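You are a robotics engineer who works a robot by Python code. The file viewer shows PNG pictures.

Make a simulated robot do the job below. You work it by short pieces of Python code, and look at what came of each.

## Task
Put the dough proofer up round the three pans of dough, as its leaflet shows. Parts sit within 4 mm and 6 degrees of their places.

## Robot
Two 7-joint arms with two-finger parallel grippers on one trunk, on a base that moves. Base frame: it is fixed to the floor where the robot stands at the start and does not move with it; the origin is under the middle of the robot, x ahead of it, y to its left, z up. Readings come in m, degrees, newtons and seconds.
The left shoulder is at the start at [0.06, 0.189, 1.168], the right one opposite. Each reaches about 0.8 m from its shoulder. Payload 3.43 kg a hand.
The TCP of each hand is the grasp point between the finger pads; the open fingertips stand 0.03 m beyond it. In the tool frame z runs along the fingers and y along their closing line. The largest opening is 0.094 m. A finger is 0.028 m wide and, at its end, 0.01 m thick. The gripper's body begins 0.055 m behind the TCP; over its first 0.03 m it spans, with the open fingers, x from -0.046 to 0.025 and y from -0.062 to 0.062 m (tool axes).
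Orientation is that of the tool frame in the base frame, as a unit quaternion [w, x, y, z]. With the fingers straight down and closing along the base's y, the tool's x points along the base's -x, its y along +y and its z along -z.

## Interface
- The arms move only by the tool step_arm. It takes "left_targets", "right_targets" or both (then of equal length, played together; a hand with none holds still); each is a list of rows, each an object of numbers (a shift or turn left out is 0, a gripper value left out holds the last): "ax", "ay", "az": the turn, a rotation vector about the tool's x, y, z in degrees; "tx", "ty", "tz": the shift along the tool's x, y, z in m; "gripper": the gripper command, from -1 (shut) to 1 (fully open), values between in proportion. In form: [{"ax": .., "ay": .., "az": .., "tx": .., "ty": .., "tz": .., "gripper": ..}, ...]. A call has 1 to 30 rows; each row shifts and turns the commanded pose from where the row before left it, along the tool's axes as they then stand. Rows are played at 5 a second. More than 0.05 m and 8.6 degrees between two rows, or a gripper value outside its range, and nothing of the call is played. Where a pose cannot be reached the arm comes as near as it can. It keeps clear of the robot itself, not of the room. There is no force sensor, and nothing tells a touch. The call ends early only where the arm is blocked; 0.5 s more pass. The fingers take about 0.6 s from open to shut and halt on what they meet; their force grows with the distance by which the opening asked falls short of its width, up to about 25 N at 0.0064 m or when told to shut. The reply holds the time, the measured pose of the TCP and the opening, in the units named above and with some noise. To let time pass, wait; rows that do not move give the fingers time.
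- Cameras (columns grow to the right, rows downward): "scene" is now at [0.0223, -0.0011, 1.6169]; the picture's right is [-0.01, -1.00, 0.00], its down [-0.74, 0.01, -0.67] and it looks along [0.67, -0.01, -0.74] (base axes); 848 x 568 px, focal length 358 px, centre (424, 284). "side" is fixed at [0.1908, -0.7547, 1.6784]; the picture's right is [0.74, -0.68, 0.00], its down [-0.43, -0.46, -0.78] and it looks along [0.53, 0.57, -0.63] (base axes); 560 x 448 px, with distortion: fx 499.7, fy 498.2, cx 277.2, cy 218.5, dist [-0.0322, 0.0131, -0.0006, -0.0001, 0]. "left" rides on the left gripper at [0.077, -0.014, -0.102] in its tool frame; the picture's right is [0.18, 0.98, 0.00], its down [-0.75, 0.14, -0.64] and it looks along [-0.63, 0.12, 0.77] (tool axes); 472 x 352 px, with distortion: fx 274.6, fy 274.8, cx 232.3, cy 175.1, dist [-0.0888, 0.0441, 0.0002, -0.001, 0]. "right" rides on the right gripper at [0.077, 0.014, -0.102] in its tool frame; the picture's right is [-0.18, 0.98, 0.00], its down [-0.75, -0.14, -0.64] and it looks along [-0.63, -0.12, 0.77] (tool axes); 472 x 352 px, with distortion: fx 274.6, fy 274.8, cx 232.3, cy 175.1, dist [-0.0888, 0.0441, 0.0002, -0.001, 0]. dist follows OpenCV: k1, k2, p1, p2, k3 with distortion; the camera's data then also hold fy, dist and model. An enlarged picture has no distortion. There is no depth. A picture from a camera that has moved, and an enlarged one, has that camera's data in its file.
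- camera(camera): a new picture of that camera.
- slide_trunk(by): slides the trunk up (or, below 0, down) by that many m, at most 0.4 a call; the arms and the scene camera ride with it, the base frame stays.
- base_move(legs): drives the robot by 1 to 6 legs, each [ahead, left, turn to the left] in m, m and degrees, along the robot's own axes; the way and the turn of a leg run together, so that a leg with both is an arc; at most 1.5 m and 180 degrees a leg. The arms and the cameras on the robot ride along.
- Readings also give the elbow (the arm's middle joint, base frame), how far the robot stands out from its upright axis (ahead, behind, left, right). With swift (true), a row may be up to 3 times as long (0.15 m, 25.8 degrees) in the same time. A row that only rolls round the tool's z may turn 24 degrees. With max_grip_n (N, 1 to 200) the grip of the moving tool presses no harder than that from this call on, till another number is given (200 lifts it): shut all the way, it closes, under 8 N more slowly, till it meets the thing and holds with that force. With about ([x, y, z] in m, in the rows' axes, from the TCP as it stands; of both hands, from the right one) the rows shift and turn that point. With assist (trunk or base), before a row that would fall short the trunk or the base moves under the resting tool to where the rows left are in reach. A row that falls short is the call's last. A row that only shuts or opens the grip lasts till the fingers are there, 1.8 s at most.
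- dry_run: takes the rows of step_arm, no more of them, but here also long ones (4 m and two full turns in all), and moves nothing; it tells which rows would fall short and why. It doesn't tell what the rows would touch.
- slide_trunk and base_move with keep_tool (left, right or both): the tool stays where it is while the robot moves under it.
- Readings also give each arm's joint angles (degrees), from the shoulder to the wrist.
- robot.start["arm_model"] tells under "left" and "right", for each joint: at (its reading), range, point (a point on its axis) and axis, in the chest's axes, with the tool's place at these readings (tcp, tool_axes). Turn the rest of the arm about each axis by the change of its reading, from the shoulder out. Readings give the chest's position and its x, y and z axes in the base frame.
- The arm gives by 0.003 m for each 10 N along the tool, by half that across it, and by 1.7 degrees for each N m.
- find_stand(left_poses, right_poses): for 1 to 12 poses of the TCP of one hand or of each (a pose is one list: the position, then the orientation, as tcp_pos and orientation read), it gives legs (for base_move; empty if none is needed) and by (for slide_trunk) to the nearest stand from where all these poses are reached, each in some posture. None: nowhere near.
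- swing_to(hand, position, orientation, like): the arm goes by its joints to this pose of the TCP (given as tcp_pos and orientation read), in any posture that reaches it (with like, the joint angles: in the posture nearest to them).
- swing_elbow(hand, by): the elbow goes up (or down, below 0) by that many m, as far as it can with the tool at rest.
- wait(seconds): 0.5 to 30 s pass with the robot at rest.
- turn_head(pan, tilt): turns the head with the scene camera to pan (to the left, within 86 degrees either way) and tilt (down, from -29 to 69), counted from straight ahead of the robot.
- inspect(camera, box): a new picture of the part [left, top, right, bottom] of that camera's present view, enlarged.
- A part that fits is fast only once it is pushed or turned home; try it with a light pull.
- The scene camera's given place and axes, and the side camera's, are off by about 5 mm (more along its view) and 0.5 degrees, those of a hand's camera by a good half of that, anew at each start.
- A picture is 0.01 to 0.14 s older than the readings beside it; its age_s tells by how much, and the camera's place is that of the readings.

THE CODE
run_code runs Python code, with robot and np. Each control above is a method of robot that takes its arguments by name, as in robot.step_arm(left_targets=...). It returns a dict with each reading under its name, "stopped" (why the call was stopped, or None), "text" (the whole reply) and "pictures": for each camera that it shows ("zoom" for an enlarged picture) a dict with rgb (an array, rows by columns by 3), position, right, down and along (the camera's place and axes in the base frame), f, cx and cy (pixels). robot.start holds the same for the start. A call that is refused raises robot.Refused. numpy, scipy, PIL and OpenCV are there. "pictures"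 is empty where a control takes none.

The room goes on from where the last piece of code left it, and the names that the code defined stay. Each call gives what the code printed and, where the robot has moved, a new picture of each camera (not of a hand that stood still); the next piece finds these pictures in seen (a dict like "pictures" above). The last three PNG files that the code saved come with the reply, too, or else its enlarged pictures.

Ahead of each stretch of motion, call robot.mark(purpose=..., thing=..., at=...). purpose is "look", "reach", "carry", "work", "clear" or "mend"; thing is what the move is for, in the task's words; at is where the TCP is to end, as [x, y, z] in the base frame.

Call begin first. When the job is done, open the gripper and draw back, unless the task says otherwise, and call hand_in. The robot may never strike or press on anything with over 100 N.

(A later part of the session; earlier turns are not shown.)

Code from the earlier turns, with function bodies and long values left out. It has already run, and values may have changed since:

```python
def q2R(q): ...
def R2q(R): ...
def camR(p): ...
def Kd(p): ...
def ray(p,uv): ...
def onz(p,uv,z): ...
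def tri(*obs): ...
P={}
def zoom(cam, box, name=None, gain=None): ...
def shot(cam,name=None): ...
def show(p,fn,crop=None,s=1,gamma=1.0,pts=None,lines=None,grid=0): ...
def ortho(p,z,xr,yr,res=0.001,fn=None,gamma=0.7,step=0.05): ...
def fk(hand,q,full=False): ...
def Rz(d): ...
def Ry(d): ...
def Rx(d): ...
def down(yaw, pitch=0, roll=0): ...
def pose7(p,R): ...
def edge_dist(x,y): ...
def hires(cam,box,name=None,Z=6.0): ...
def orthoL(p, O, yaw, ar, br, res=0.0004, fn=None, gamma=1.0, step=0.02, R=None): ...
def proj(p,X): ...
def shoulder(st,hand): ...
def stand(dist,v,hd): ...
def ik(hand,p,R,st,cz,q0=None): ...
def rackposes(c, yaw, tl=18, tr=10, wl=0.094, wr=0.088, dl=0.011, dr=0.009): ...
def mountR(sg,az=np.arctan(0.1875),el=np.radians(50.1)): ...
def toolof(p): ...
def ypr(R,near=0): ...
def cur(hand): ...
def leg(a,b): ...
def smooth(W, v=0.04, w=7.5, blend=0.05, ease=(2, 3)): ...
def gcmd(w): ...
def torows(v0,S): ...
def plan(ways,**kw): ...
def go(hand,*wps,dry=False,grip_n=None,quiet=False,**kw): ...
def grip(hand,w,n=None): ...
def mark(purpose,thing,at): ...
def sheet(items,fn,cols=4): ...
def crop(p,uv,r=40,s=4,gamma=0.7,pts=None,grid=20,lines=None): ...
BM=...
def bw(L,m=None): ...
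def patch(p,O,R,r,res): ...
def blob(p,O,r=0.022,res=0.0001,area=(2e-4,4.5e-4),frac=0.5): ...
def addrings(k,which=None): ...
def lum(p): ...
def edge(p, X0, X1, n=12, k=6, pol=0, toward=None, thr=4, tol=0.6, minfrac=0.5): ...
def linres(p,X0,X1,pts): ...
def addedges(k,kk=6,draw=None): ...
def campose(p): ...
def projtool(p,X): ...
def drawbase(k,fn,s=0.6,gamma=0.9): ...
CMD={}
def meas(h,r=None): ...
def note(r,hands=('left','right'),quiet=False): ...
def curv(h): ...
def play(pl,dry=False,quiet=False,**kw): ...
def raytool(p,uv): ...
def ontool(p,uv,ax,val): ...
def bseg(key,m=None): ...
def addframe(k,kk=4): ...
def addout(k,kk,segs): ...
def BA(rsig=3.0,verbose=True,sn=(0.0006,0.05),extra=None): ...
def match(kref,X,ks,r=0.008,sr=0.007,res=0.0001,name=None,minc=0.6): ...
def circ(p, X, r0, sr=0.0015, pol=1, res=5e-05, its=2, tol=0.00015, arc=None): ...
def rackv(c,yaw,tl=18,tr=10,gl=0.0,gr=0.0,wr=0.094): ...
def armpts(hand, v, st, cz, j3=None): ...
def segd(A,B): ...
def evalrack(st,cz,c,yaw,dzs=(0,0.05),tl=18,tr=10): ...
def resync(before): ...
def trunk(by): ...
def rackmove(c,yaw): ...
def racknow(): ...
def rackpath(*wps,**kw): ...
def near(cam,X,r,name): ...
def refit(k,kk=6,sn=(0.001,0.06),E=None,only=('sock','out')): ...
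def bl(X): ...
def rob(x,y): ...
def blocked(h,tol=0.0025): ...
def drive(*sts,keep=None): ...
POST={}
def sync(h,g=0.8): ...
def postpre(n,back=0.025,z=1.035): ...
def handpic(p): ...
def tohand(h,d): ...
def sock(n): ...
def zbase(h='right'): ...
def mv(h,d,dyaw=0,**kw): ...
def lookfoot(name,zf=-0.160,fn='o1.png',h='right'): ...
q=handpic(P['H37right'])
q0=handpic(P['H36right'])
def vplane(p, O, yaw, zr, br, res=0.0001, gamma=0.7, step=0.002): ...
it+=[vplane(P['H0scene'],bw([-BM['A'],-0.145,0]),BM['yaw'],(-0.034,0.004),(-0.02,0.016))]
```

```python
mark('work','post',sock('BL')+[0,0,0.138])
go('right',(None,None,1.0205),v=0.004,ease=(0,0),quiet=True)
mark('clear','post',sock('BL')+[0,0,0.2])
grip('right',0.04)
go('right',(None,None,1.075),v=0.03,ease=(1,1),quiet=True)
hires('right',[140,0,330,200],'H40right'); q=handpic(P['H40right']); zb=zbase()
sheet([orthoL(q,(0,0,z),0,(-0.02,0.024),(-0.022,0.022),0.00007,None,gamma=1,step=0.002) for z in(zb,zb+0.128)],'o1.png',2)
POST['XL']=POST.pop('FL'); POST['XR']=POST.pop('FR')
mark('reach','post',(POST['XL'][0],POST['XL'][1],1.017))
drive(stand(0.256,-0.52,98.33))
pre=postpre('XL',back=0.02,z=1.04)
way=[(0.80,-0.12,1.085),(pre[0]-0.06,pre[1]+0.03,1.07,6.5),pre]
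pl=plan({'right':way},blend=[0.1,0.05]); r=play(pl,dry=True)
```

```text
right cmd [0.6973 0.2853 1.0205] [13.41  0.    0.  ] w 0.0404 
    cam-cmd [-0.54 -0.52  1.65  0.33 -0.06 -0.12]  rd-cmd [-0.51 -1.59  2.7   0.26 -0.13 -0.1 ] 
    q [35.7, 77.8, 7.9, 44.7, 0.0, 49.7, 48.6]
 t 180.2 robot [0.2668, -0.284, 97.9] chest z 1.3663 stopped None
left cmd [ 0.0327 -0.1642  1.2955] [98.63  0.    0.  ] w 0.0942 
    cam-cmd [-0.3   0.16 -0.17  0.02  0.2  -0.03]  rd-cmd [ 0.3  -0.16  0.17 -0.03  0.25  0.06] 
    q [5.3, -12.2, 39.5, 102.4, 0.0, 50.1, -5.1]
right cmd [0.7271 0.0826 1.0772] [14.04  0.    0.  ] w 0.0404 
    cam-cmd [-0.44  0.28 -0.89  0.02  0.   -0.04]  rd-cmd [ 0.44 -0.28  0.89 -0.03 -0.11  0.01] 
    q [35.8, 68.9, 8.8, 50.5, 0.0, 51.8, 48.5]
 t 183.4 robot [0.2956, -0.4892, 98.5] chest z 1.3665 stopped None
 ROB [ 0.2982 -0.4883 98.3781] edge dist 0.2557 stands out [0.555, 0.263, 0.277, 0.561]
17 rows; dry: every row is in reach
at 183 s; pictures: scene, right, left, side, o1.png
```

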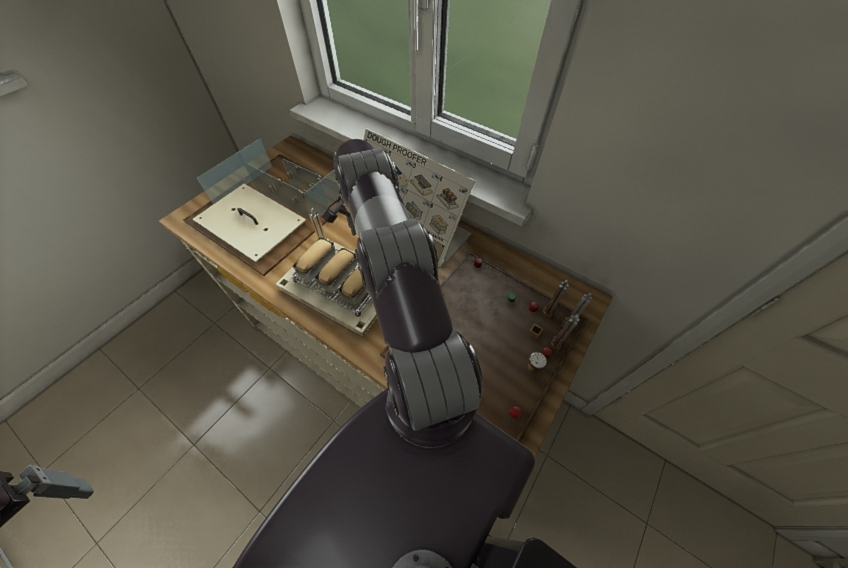

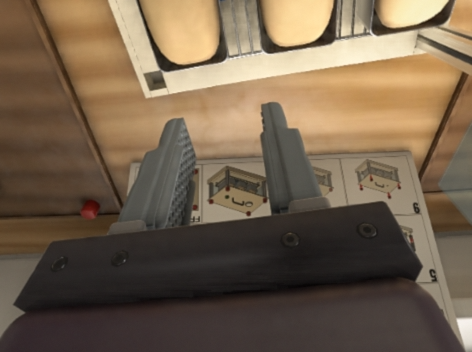

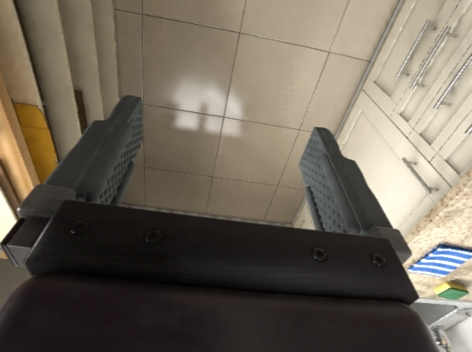

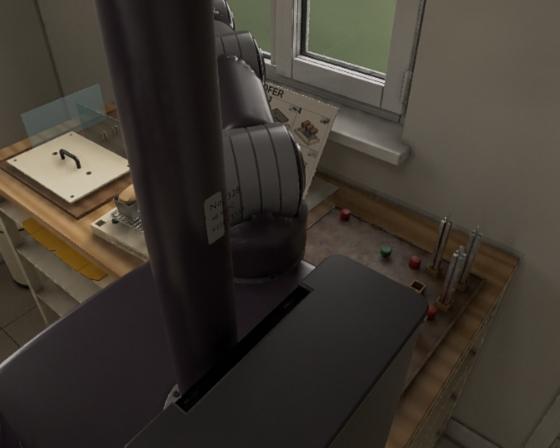

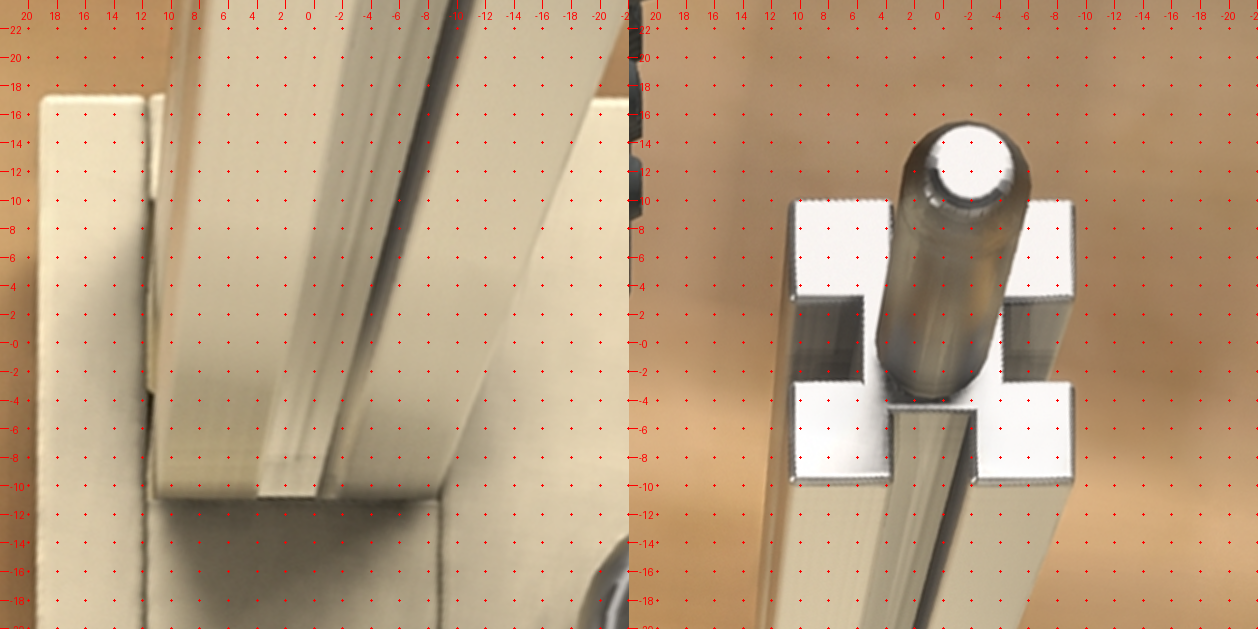

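```python
p=shot('side'); show(p,'o1.png',s=2)
p=shot('scene'); show(p,'o2.png',s=1.4)
q=P['H16leaf']; print(q['rgb'].shape); show(q,'o3.png',s=1)
print(pl['right'][1].round(3))
```

```text
(690, 938, 3)
[[ 0.731  0.07   1.078 14.039  0.     0.     0.04 ]
 [ 0.74   0.046  1.079 14.039  0.     0.     0.04 ]
 [ 0.754  0.009  1.08  14.039  0.     0.     0.04 ]
 [ 0.767 -0.028  1.081 14.037  0.     0.     0.04 ]
 [ 0.781 -0.065  1.082 13.924  0.     0.     0.04 ]
 [ 0.795 -0.101  1.083 13.605  0.     0.     0.04 ]
 [ 0.81  -0.138  1.083 13.082  0.     0.     0.04 ]
 [ 0.825 -0.174  1.081 12.353  0.     0.     0.04 ]
 [ 0.841 -0.209  1.08  11.42   0.     0.     0.04 ]
 [ 0.858 -0.245  1.078 10.38   0.     0.     0.04 ]
 [ 0.874 -0.28   1.076  9.338  0.     0.     0.04 ]
 [ 0.891 -0.316  1.074  8.297  0.     0.     0.04 ]
 [ 0.908 -0.351  1.071  7.294  0.     0.     0.04 ]
 [ 0.932 -0.381  1.063  6.617  0.     0.     0.04 ]
 [ 0.955 -0.395  1.052  6.5    0.     0.     0.04 ]
 [ 0.971 -0.403  1.044  6.5    0.     0.     0.04 ]
 [ 0.979 -0.407  1.04   6.5    0.     0.     0.04 ]]
at 183 s; pictures: o1.png, o2.png, o3.png
```

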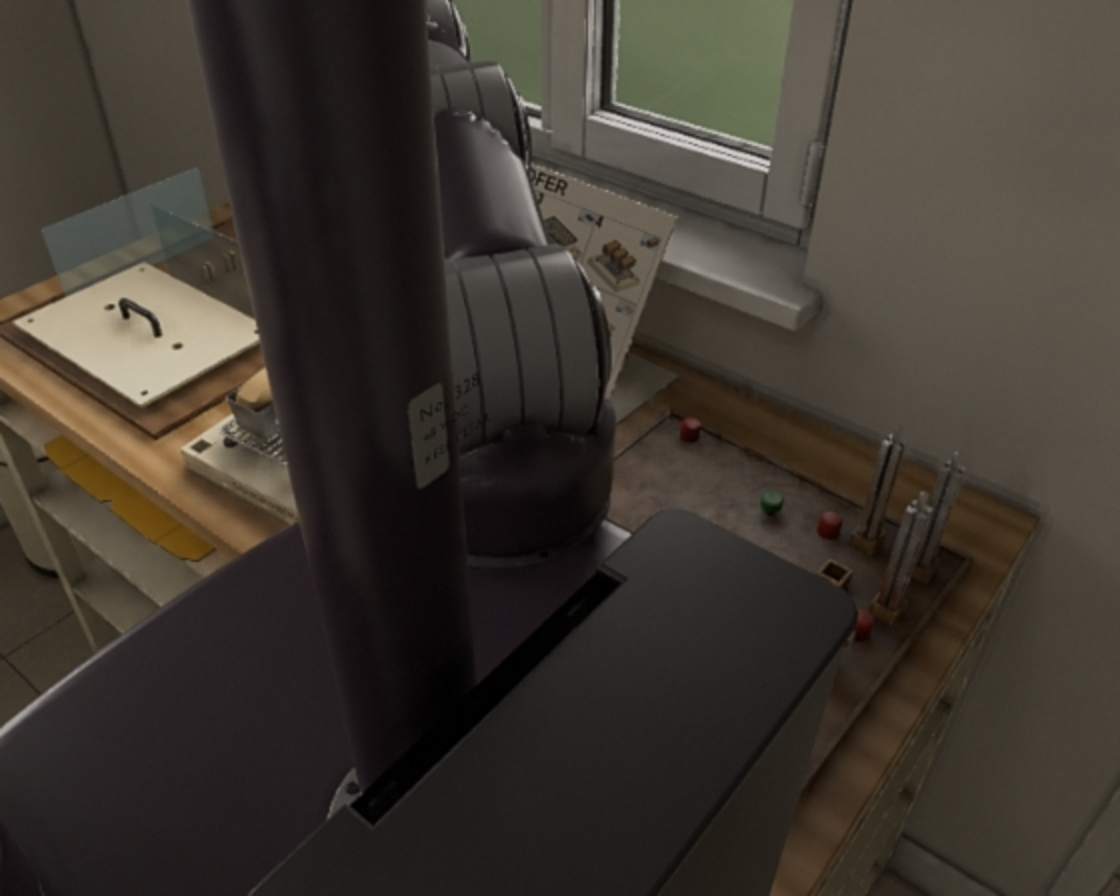

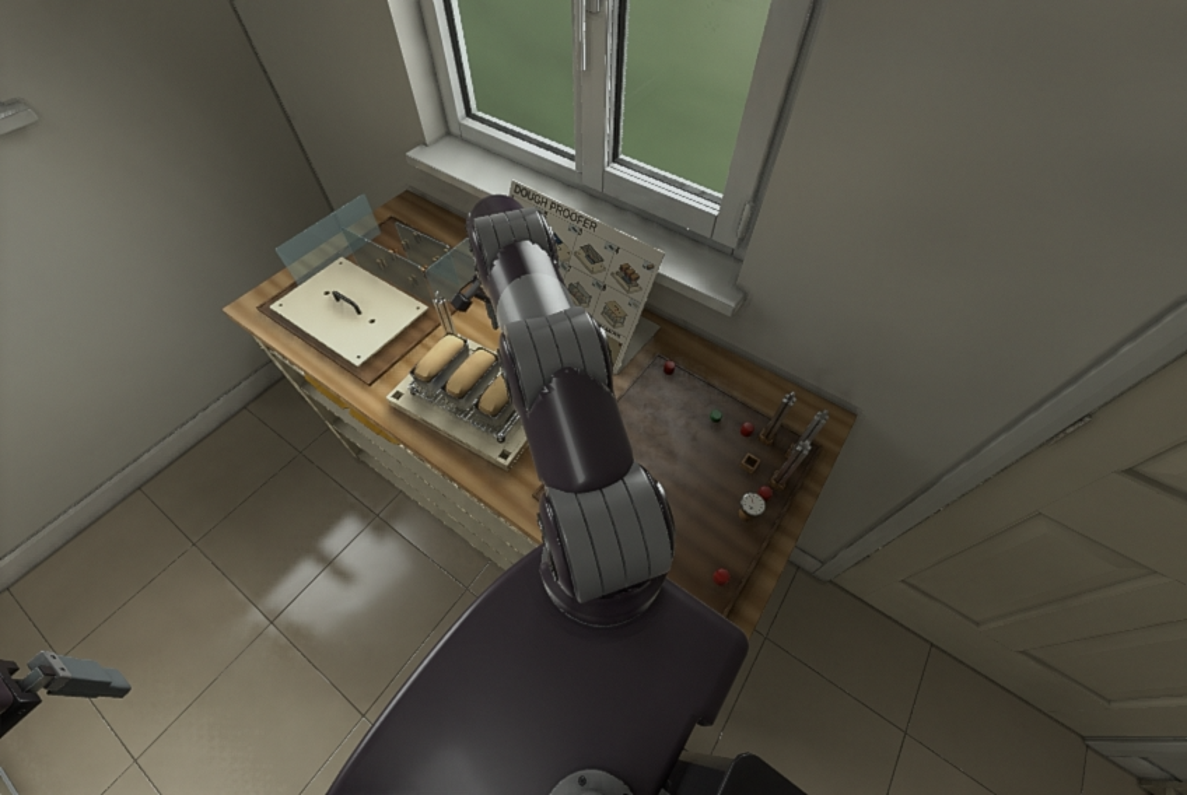

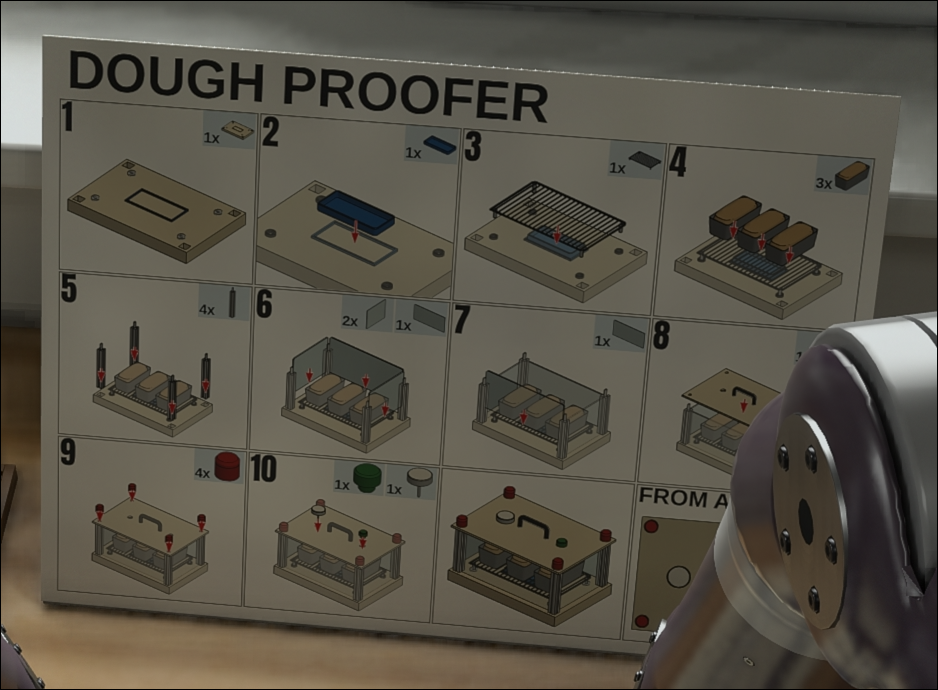

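```python
mark('reach','post',pl['right'][1][-1])
play(pl)
X=np.r_[POST['XL'][:2],1.008]
p=near('right',[X,X+[0,0,0.025]],45,'H41right')
print(POST)
sheet([orthoL(p,X,6.5,(-0.025,0.025),(-0.025,0.025),0.00008,None,gamma=0.8,step=0.002),show(p,None,s=0.7,gamma=0.8)],'o1.png',2)
```

```text
17 rows
right cmd [ 0.9791 -0.4074  1.04  ] [6.5 0.  0. ] w 0.0404 
    cam-cmd [ 0.12 -0.07 -2.58  0.17  0.12 -0.2 ]  rd-cmd [ 0.31  0.41 -1.7   0.15 -0.01 -0.23] 
    q [99.0, 62.9, 17.5, 60.2, -0.3, 39.3, -7.1]
 t 187.9 robot [0.2956, -0.4891, 98.5] chest z 1.3668 stopped None
{'NL': array([ 0.9216, -0.4139,  1.0297]), 'NR': array([ 0.9282, -0.4784,  1.0304]), 'XL': array([ 1.   , -0.405,  1.03 ]), 'XR': array([ 1.0085, -0.4692,  1.0293])}
at 188 s; pictures: scene, right, side, o1.png
```

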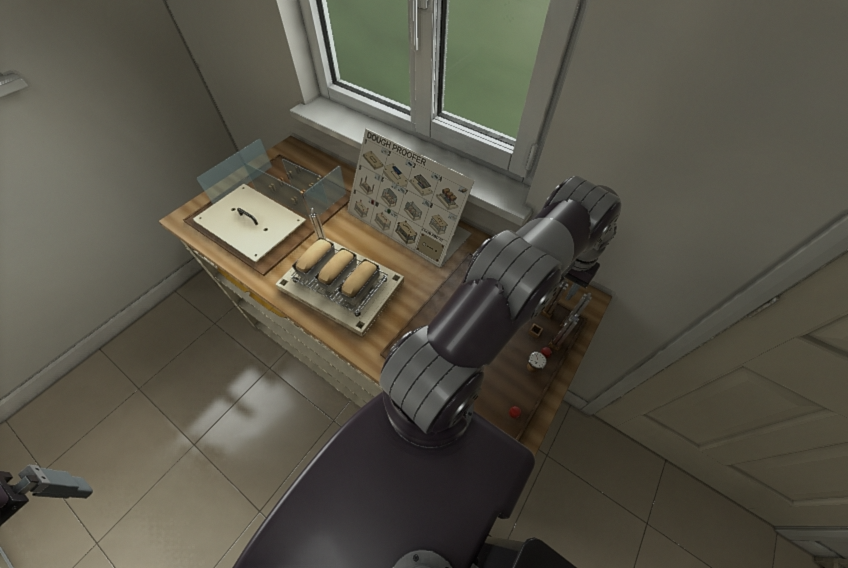

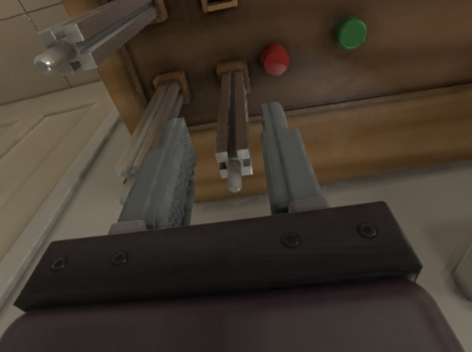

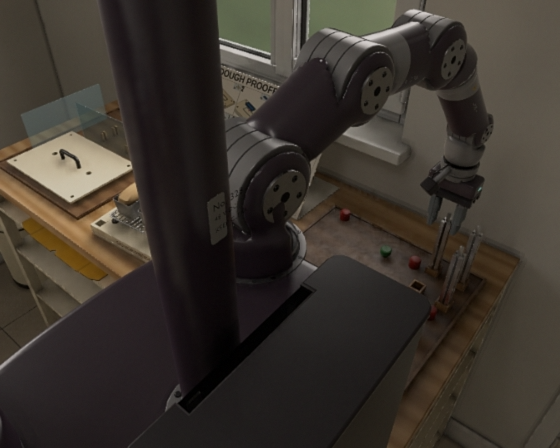

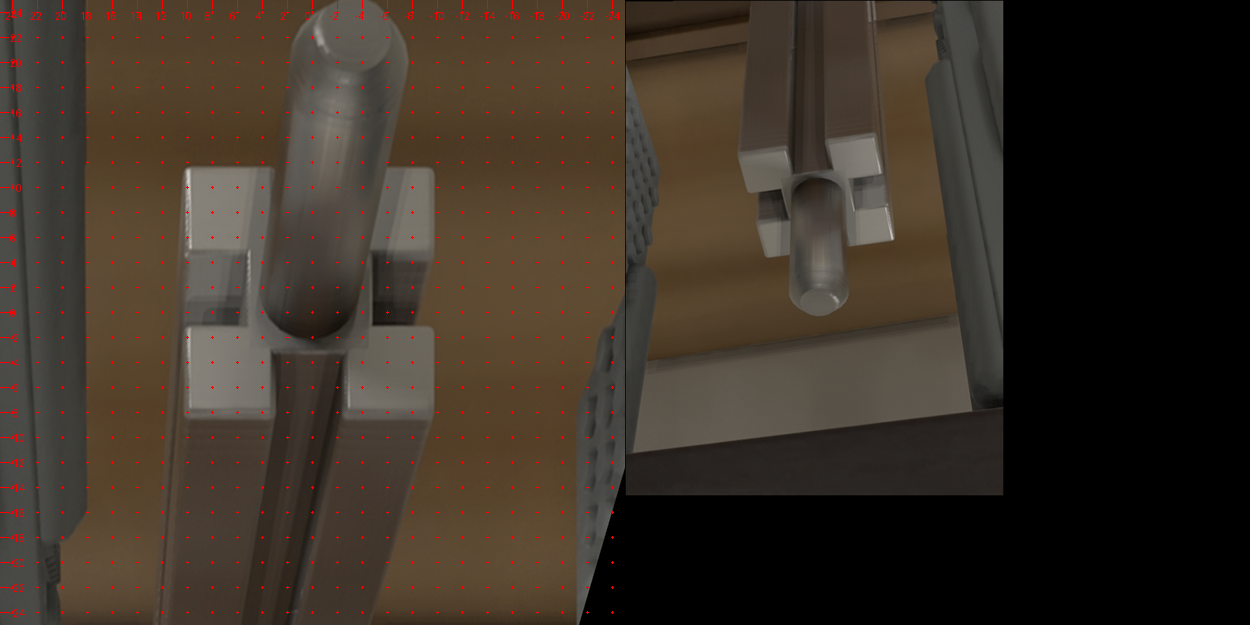

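```python
def postgrip(X,yaw,dz=0.002):
    a,b=meas('right'); off=(a+b)[:3]/2-CMD['right'][:3]; print('off',(off*1000).round(1))
    T=np.r_[X[:2],1.0175]-off*np.array([0.7,0.7,0.9])
    mark('reach','post',T)
    go('right',(T[0],T[1],T[2]+0.012,yaw),(T[0],T[1],T[2],yaw),v=0.012,blend=0.008)
    a,b=meas('right'); print('z',a[2],b[2])
    return abs((a[2]+b[2])/2-1.0175)<0.003
X=np.r_[POST['XL'][:2],1.008]+Rz(6.5)@np.array([0.0017,0.0002,0])
ok=postgrip(X,6.4)
p=hires('right',[150,40,320,230],'H42right'); q=handpic(p)
sheet([orthoL(q,(0,0,-0.0095),0,(-0.025,0.025),(-0.03,0.03),0.00009,None,gamma=0.8,step=0.002)],'o1.png',1)
```

```text
off [ 0.2  0.2 -2.1]
6 rows
right cmd [ 1.0015 -0.4048  1.0194] [6.4 0.  0. ] w 0.0404 
    cam-cmd [-0.12  2.31 -2.82  0.37 -0.03 -0.18]  rd-cmd [ 0.53  2.56 -1.03  0.25 -0.01 -0.23] 
    q [98.5, 71.7, 13.2, 51.1, -0.3, 43.8, -6.7]
 t 189.3 robot [0.2956, -0.4891, 98.5] chest z 1.3668 stopped None
z 1.0166101387608286 1.0184
at 189 s; pictures: scene, right, side, o1.png
```

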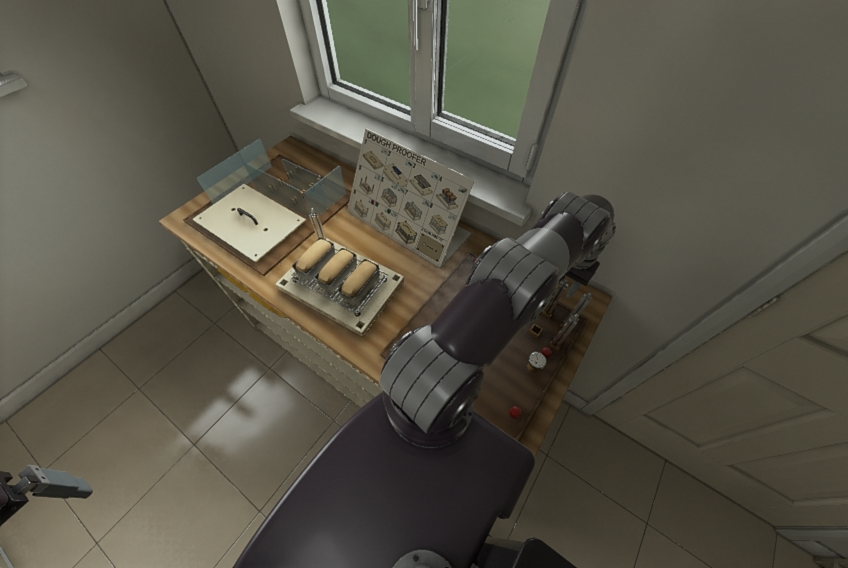

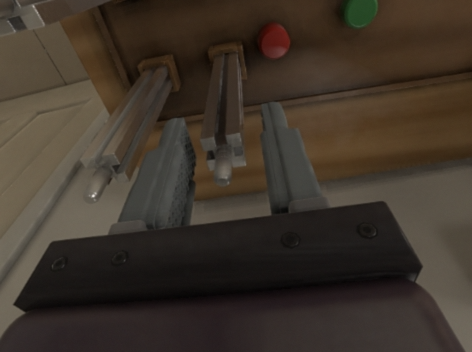

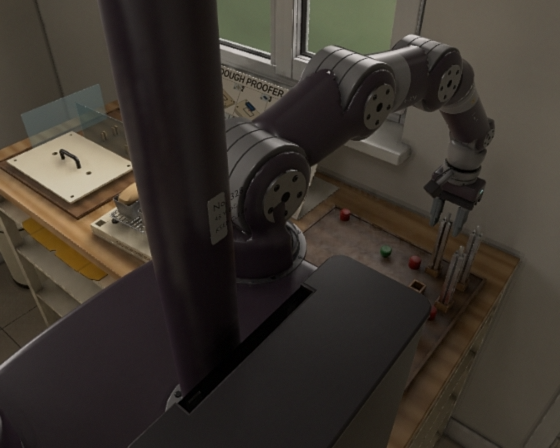

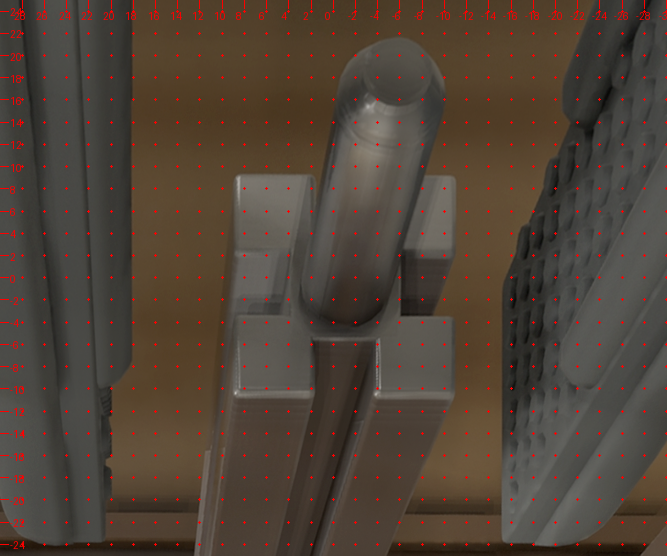

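```python
grip('right',0,n=25)
p=hires('right',[150,0,320,230],'H43right'); q=handpic(p)
sheet([orthoL(q,(0,0,-0.0095),0,(-0.025,0.025),(-0.025,0.025),0.00009,None,gamma=0.8,step=0.002),orthoL(q,(0,0,-0.144),0,(-0.025,0.025),(-0.025,0.025),0.00009,None,gamma=0.8,step=0.002)],'o1.png',2)
print(sock('BR'),sock('FR'),sock('FL'))
```

```text
right cmd [ 1.0015 -0.4048  1.0194] [6.4 0.  0. ] w 0.0195 
    cam-cmd [ 0.49  0.51 -1.63 -0.19 -0.05 -0.25]  rd-cmd [ 0.23  2.66 -1.03 -0.21 -0.12 -0.11] 
    q [98.5, 71.8, 13.2, 51.1, -0.3, 43.9, -6.2]
 t 189.9 robot [0.2956, -0.4891, 98.5] chest z 1.3668 stopped None
[0.7639 0.0023 0.8828] [ 0.579  -0.0418  0.8828] [0.5118 0.2403 0.8828]
at 190 s; pictures: scene, right, side, o1.png
```

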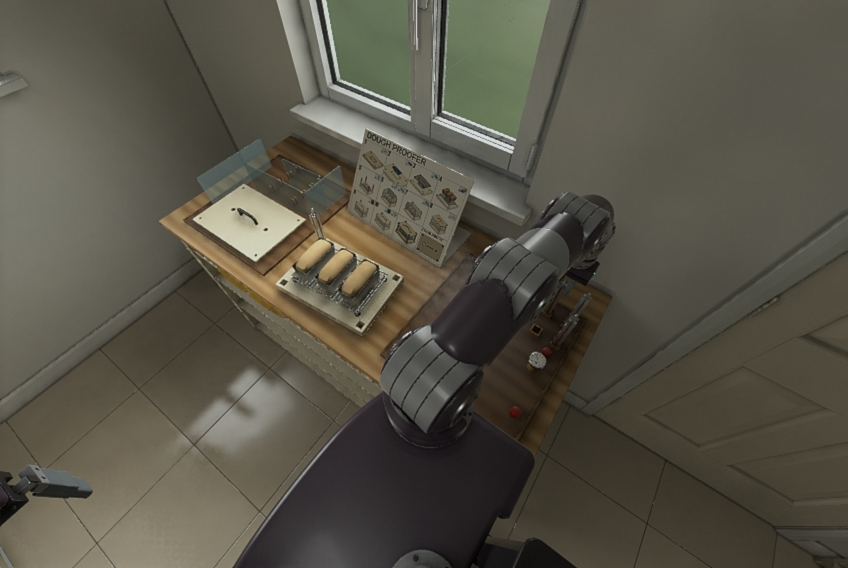

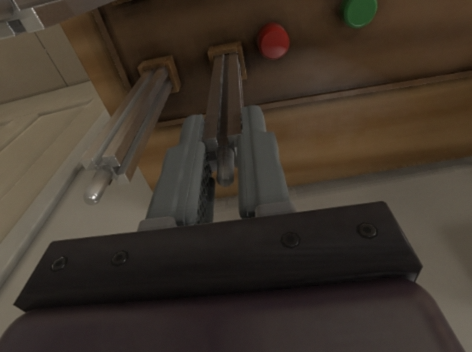

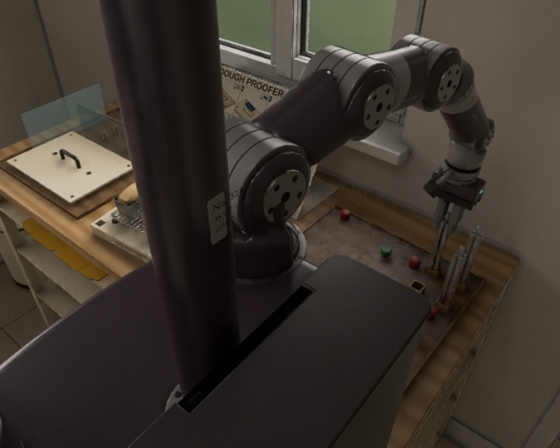

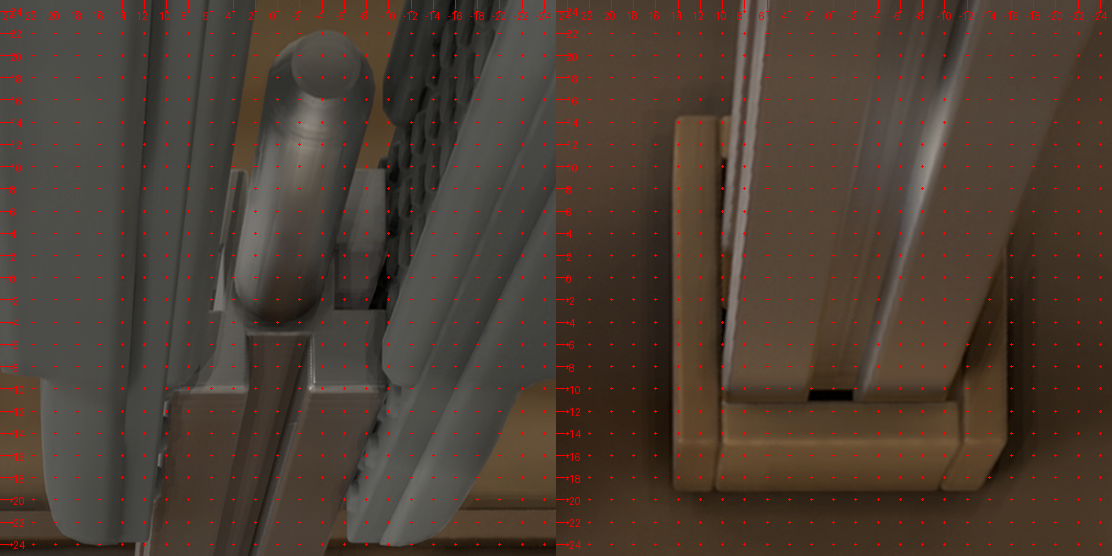

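```python
S=sock('BR'); Y=BM['yaw']; c=CMD['right']
mark('carry','post',(S[0],S[1],1.0215))
A=bw([0.11,-0.175,0])
pl=plan({'right':[(c[0],c[1],1.052),(c[0]-0.01,c[1]+0.02,1.072),(A[0],A[1],1.07,Y),(S[0],S[1],1.056,Y),(S[0],S[1],1.0485,Y)]},v=0.036,blend=0.015)
print(pl['right'][1].round(4)); play(pl,dry=True)
```

```text
[[ 1.0015 -0.4048  1.0313  6.4     0.      0.      0.    ]
 [ 0.9994 -0.4006  1.0543  6.4     0.      0.      0.    ]
 [ 0.9856 -0.3745  1.0718  6.6021  0.      0.      0.    ]
 [ 0.9679 -0.3435  1.0718  7.2014  0.      0.      0.    ]
 [ 0.9502 -0.3124  1.0716  7.8028  0.      0.      0.    ]
 [ 0.9326 -0.2814  1.0714  8.4042  0.      0.      0.    ]
 [ 0.9149 -0.2504  1.0713  9.0056  0.      0.      0.    ]
 [ 0.8972 -0.2194  1.0711  9.607   0.      0.      0.    ]
 [ 0.8795 -0.1884  1.0709 10.2084  0.      0.      0.    ]
 [ 0.8618 -0.1574  1.0707 10.8098  0.      0.      0.    ]
 [ 0.8442 -0.1264  1.0706 11.4112  0.      0.      0.    ]
 [ 0.8265 -0.0954  1.0704 12.0127  0.      0.      0.    ]
 [ 0.8088 -0.0644  1.0702 12.6141  0.      0.      0.    ]
 [ 0.7911 -0.0335  1.07   13.2123  0.      0.      0.    ]
 [ 0.7761 -0.0123  1.064  13.4103  0.      0.      0.    ]
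 [ 0.7658 -0.      1.0562 13.4103  0.      0.      0.    ]
 [ 0.7639  0.0023  1.0485 13.4103  0.      0.      0.    ]]
17 rows; dry: every row is in reach
at 190 s; pictures: scene, side
```

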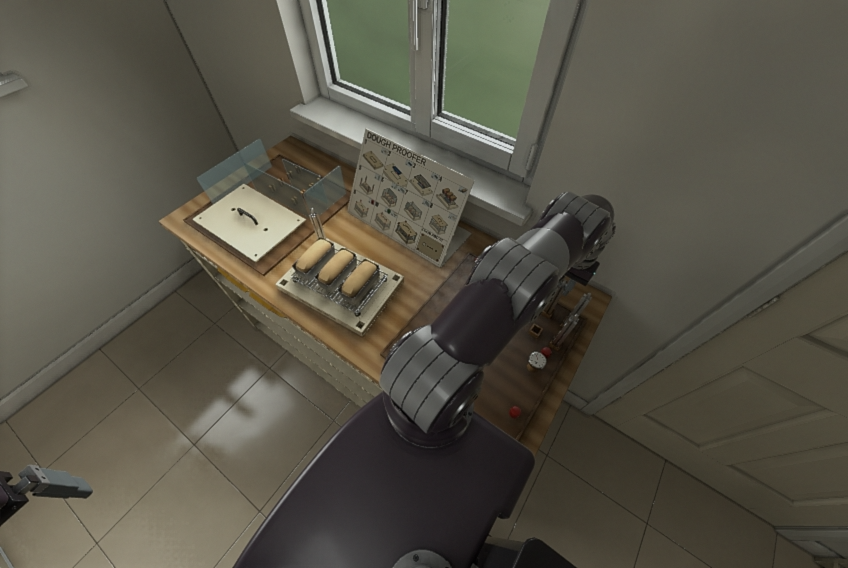

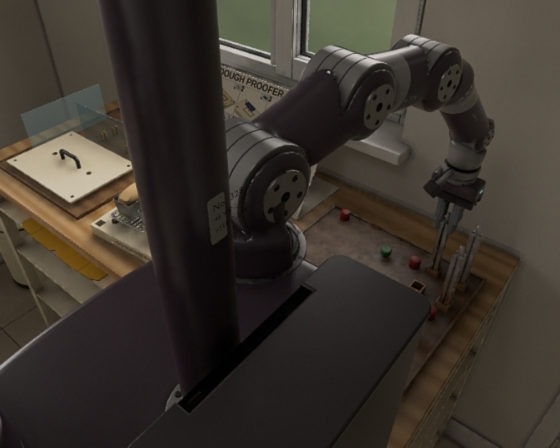

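```python
pl=plan({'right':[(c[0],c[1],1.068),(c[0]-0.015,c[1]+0.03,1.076),(A[0],A[1],1.07,Y),(S[0],S[1],1.056,Y),(S[0],S[1],1.0485,Y)]},v=0.034,blend=0.012)
print(pl['right'][1][:4].round(4)); play(pl)
q=lookfoot('H44right')
```

```text
[[ 1.0015 -0.4048  1.0308  6.4     0.      0.      0.    ]
 [ 1.0015 -0.4048  1.0534  6.4     0.      0.      0.    ]
 [ 0.9916 -0.385   1.0733  6.4001  0.      0.      0.    ]
 [ 0.9754 -0.3554  1.0757  6.7872  0.      0.      0.    ]]
18 rows
right cmd [0.7639 0.0023 1.0485] [13.41  0.    0.  ] w 0.0195 
    cam-cmd [-0.98  2.24 -2.31  0.19  0.01 -0.33]  rd-cmd [ 0.34  1.49 -1.    0.14 -0.04 -0.34] 
    q [43.7, 59.6, 19.4, 62.4, -0.2, 38.7, 41.4]
 t 194.6 robot [0.2956, -0.4891, 98.5] chest z 1.3655 stopped None
base plane -164.6
at 195 s; pictures: scene, right, side, o1.png
```

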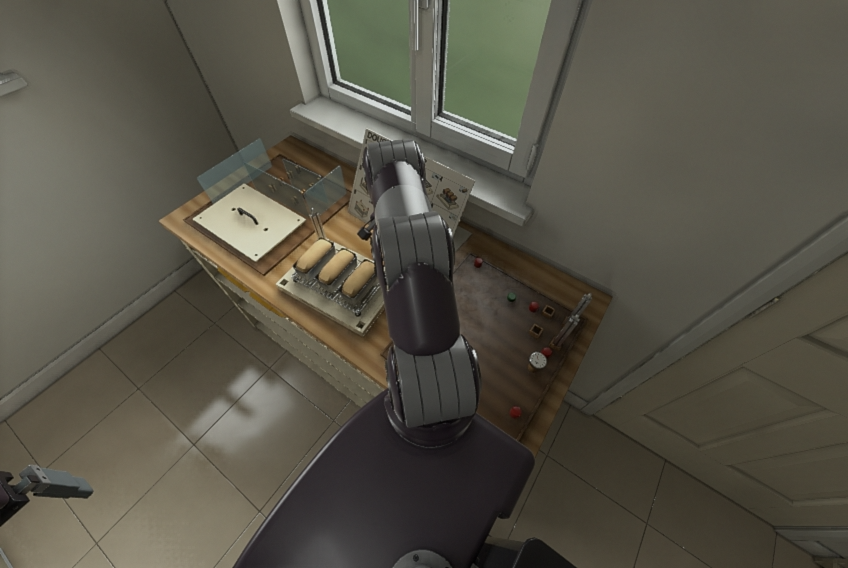

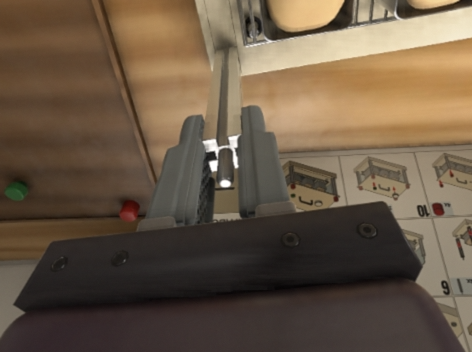

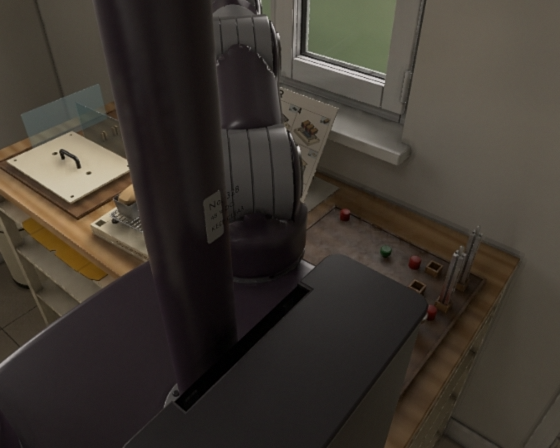

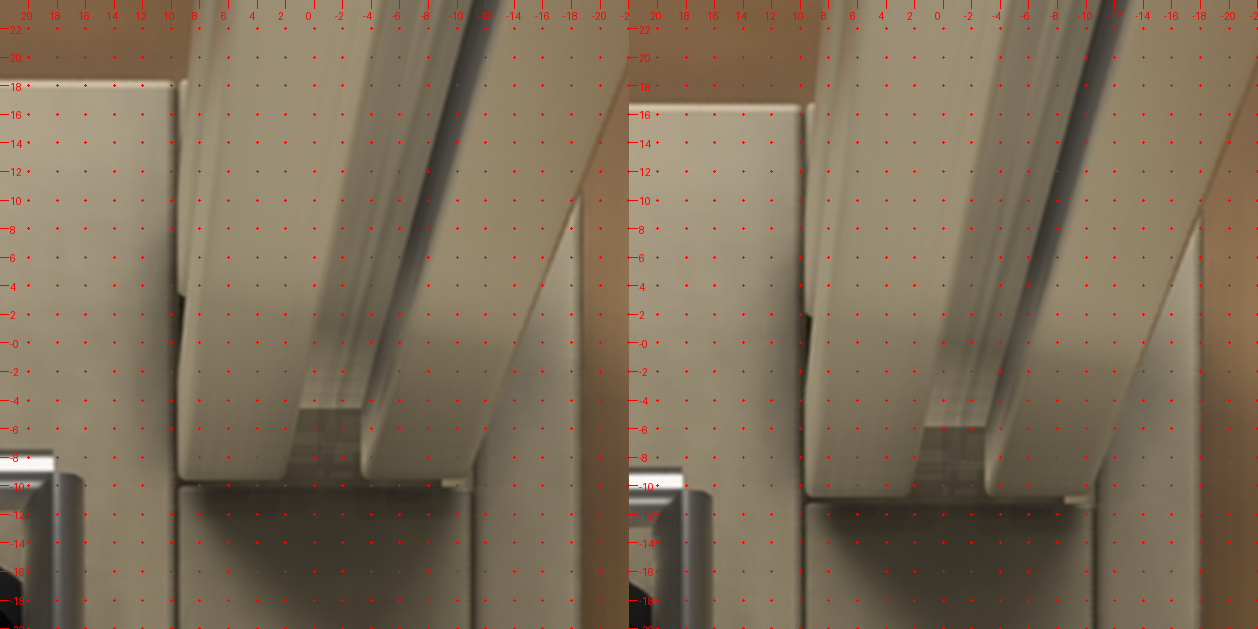

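```python
go('right',mv('right',(1.0,-0.35,-2.0)),mv('right',(1.0,-0.35,-8.0)),v=0.002,blend=0.001,ease=(0,0))
q=lookfoot('H45right')
```

```text
5 rows
right cmd [0.7649 0.0022 1.0405] [13.41  0.    0.  ] w 0.0195 
    cam-cmd [-0.28  1.87 -0.66  0.14  0.05 -0.28]  rd-cmd [-0.51  1.   -0.3   0.14 -0.03 -0.23] 
    q [43.9, 60.7, 19.4, 61.7, -0.2, 38.3, 41.2]
 t 195.8 robot [0.2956, -0.4891, 98.5] chest z 1.3655 stopped None
base plane -157.4
at 196 s; pictures: scene, right, side, o1.png
```

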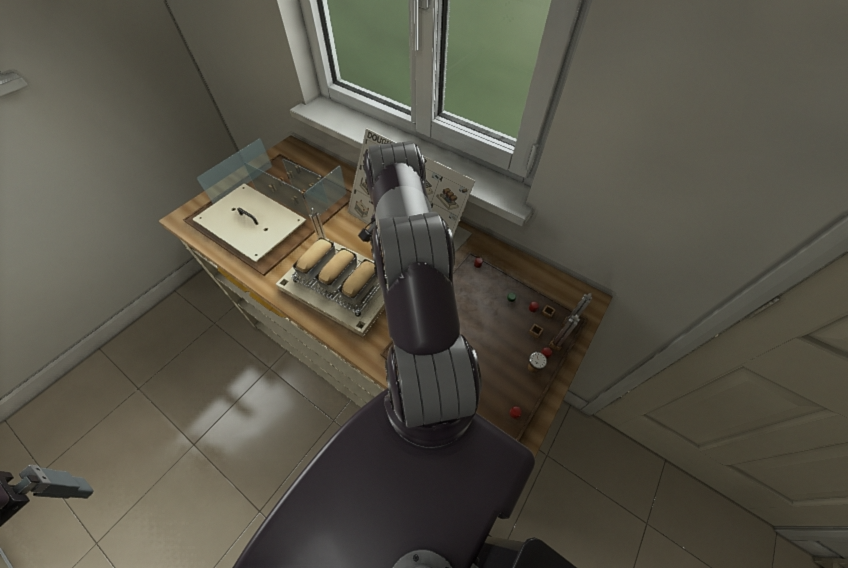

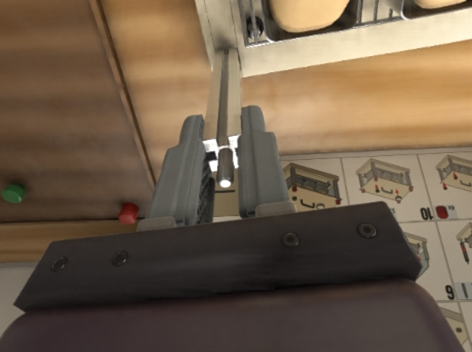

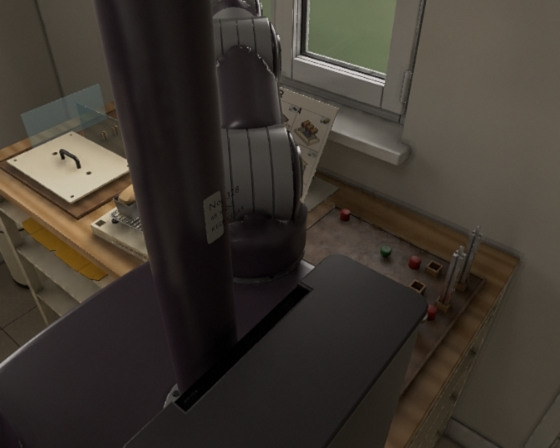

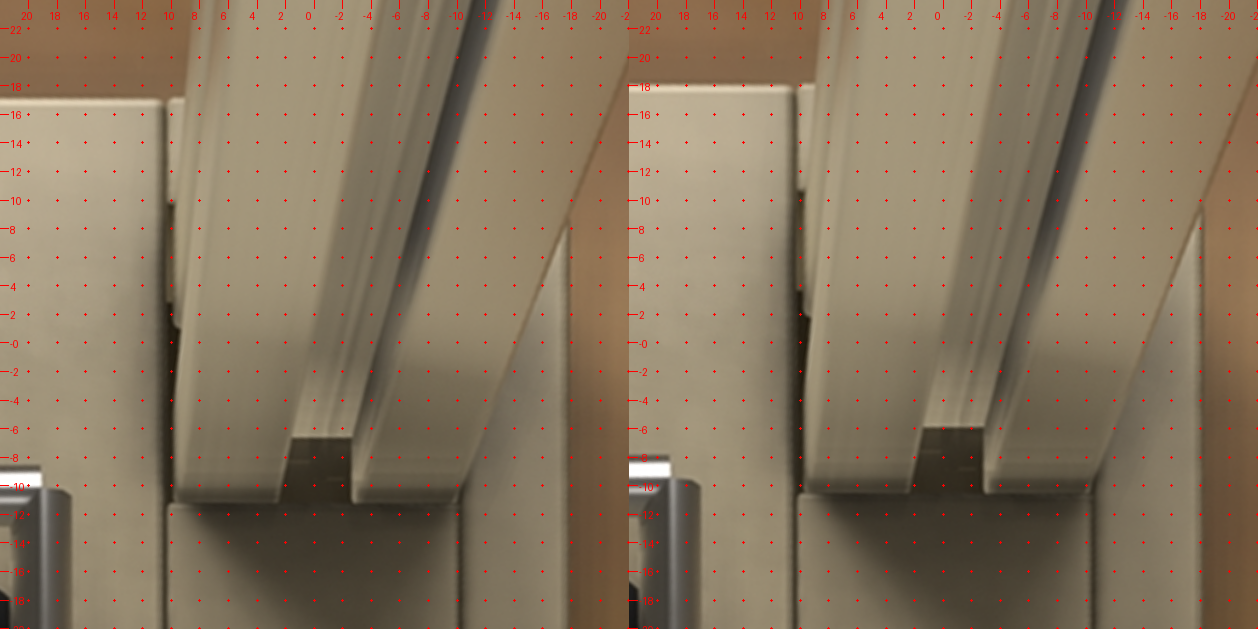

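```python
mark('work','post',(S[0],S[1],1.0215))
go('right',mv('right',(0,0,-19)),mv('right',(0,0,-26)),v=0.005,blend=0.001,ease=(0,1))
hires('right',[160,0,310,120],'H46right'); q=handpic(P['H46right']); zb=zbase(); print(zb)
sheet([orthoL(q,(0,0,z),0,(-0.02,0.024),(-0.022,0.022),0.00007,None,gamma=1,step=0.002) for z in(-0.138,)],'o1.png',2)
```

```text
6 rows
right cmd [0.7649 0.0022 1.0145] [13.41  0.    0.  ] w 0.0195 
    cam-cmd [-1.5   0.68  6.72  0.14  0.04 -0.28]  rd-cmd [-0.11  1.6   7.1   0.14 -0.03 -0.23] 
    q [43.9, 64.4, 18.9, 58.9, -0.2, 37.9, 41.1]
 t 197.4 robot [0.2956, -0.4891, 98.5] chest z 1.3661 stopped None
-0.13630149225318555
at 197 s; pictures: scene, right, side, o1.png
```

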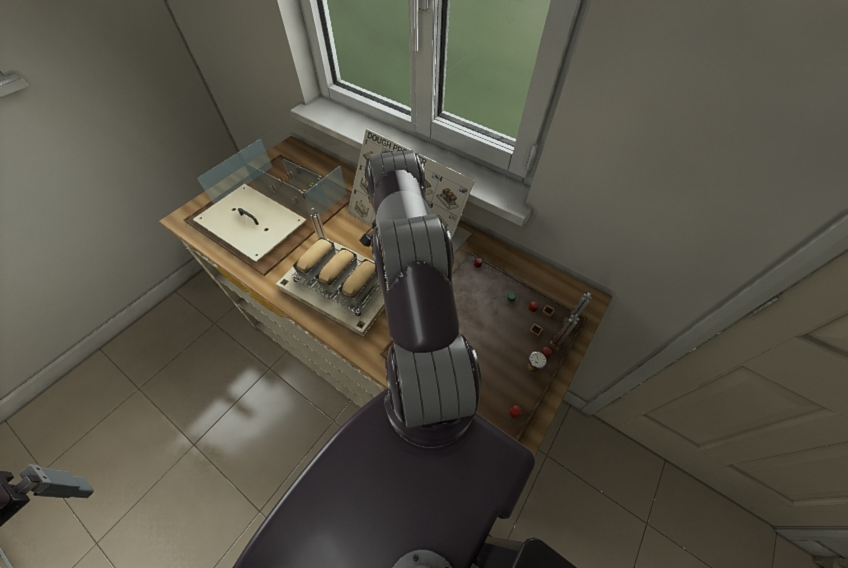

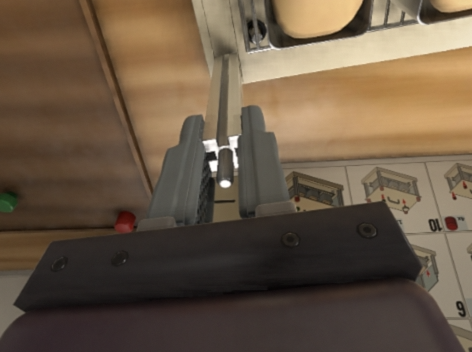

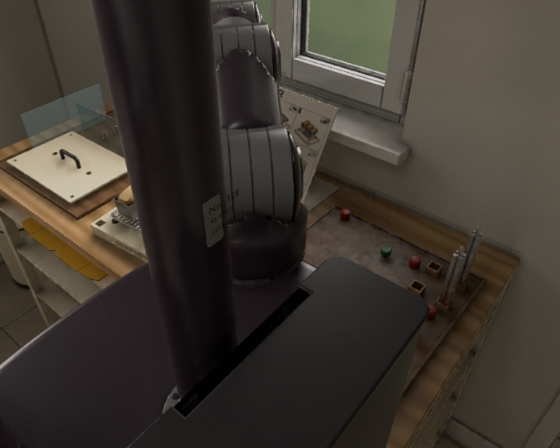

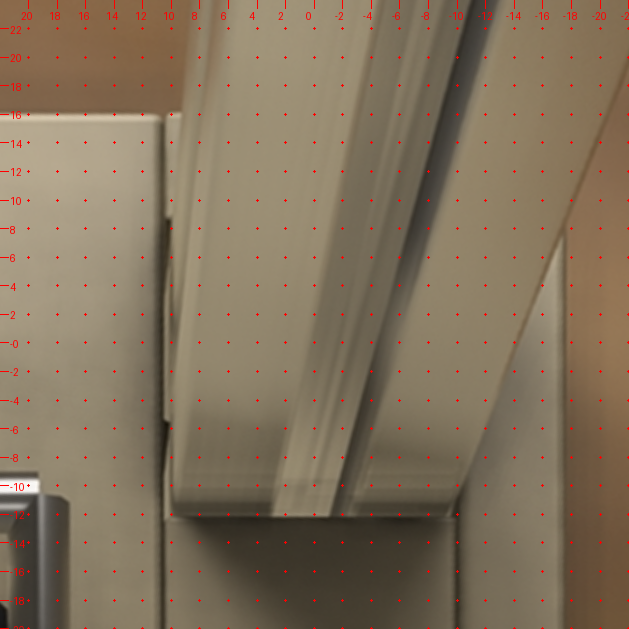

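```python
def zm(h='right',n=6):
    zs=[cur(h)[0] for i in range(n)]; return np.mean(zs,0)
z0=zm(); 
go('right',mv('right',(0,0,10.0)),v=0.004,blend=0.001,ease=(0,0))
z1=zm(); print(z0,z1,(z1-z0)*1000)
hires('right',[160,0,310,120],'H47right'); q=handpic(P['H47right'])
sheet([orthoL(handpic(P[k]),(0,0,-0.138),0,(-0.02,0.024),(-0.022,0.022),0.00007,None,gamma=1,step=0.002) for k in('H46right','H47right')],'o1.png',2)
```

```text
3 rows
right cmd [0.7649 0.0022 1.0245] [13.41  0.    0.  ] w 0.0195 
    cam-cmd [-0.83  1.82 -2.27  0.1  -0.13 -0.42]  rd-cmd [ 0.59  2.9  -1.2   0.14 -0.15 -0.33] 
    q [43.9, 63.7, 19.1, 59.4, -0.3, 38.1, 41.3]
 t 198.3 robot [0.2956, -0.4891, 98.5] chest z 1.3671 stopped None
[0.7634 0.0029 1.0212] [0.7641 0.004  1.0222] [0.6633 1.1446 1.0064]
at 198 s; pictures: scene, side, o1.png
```

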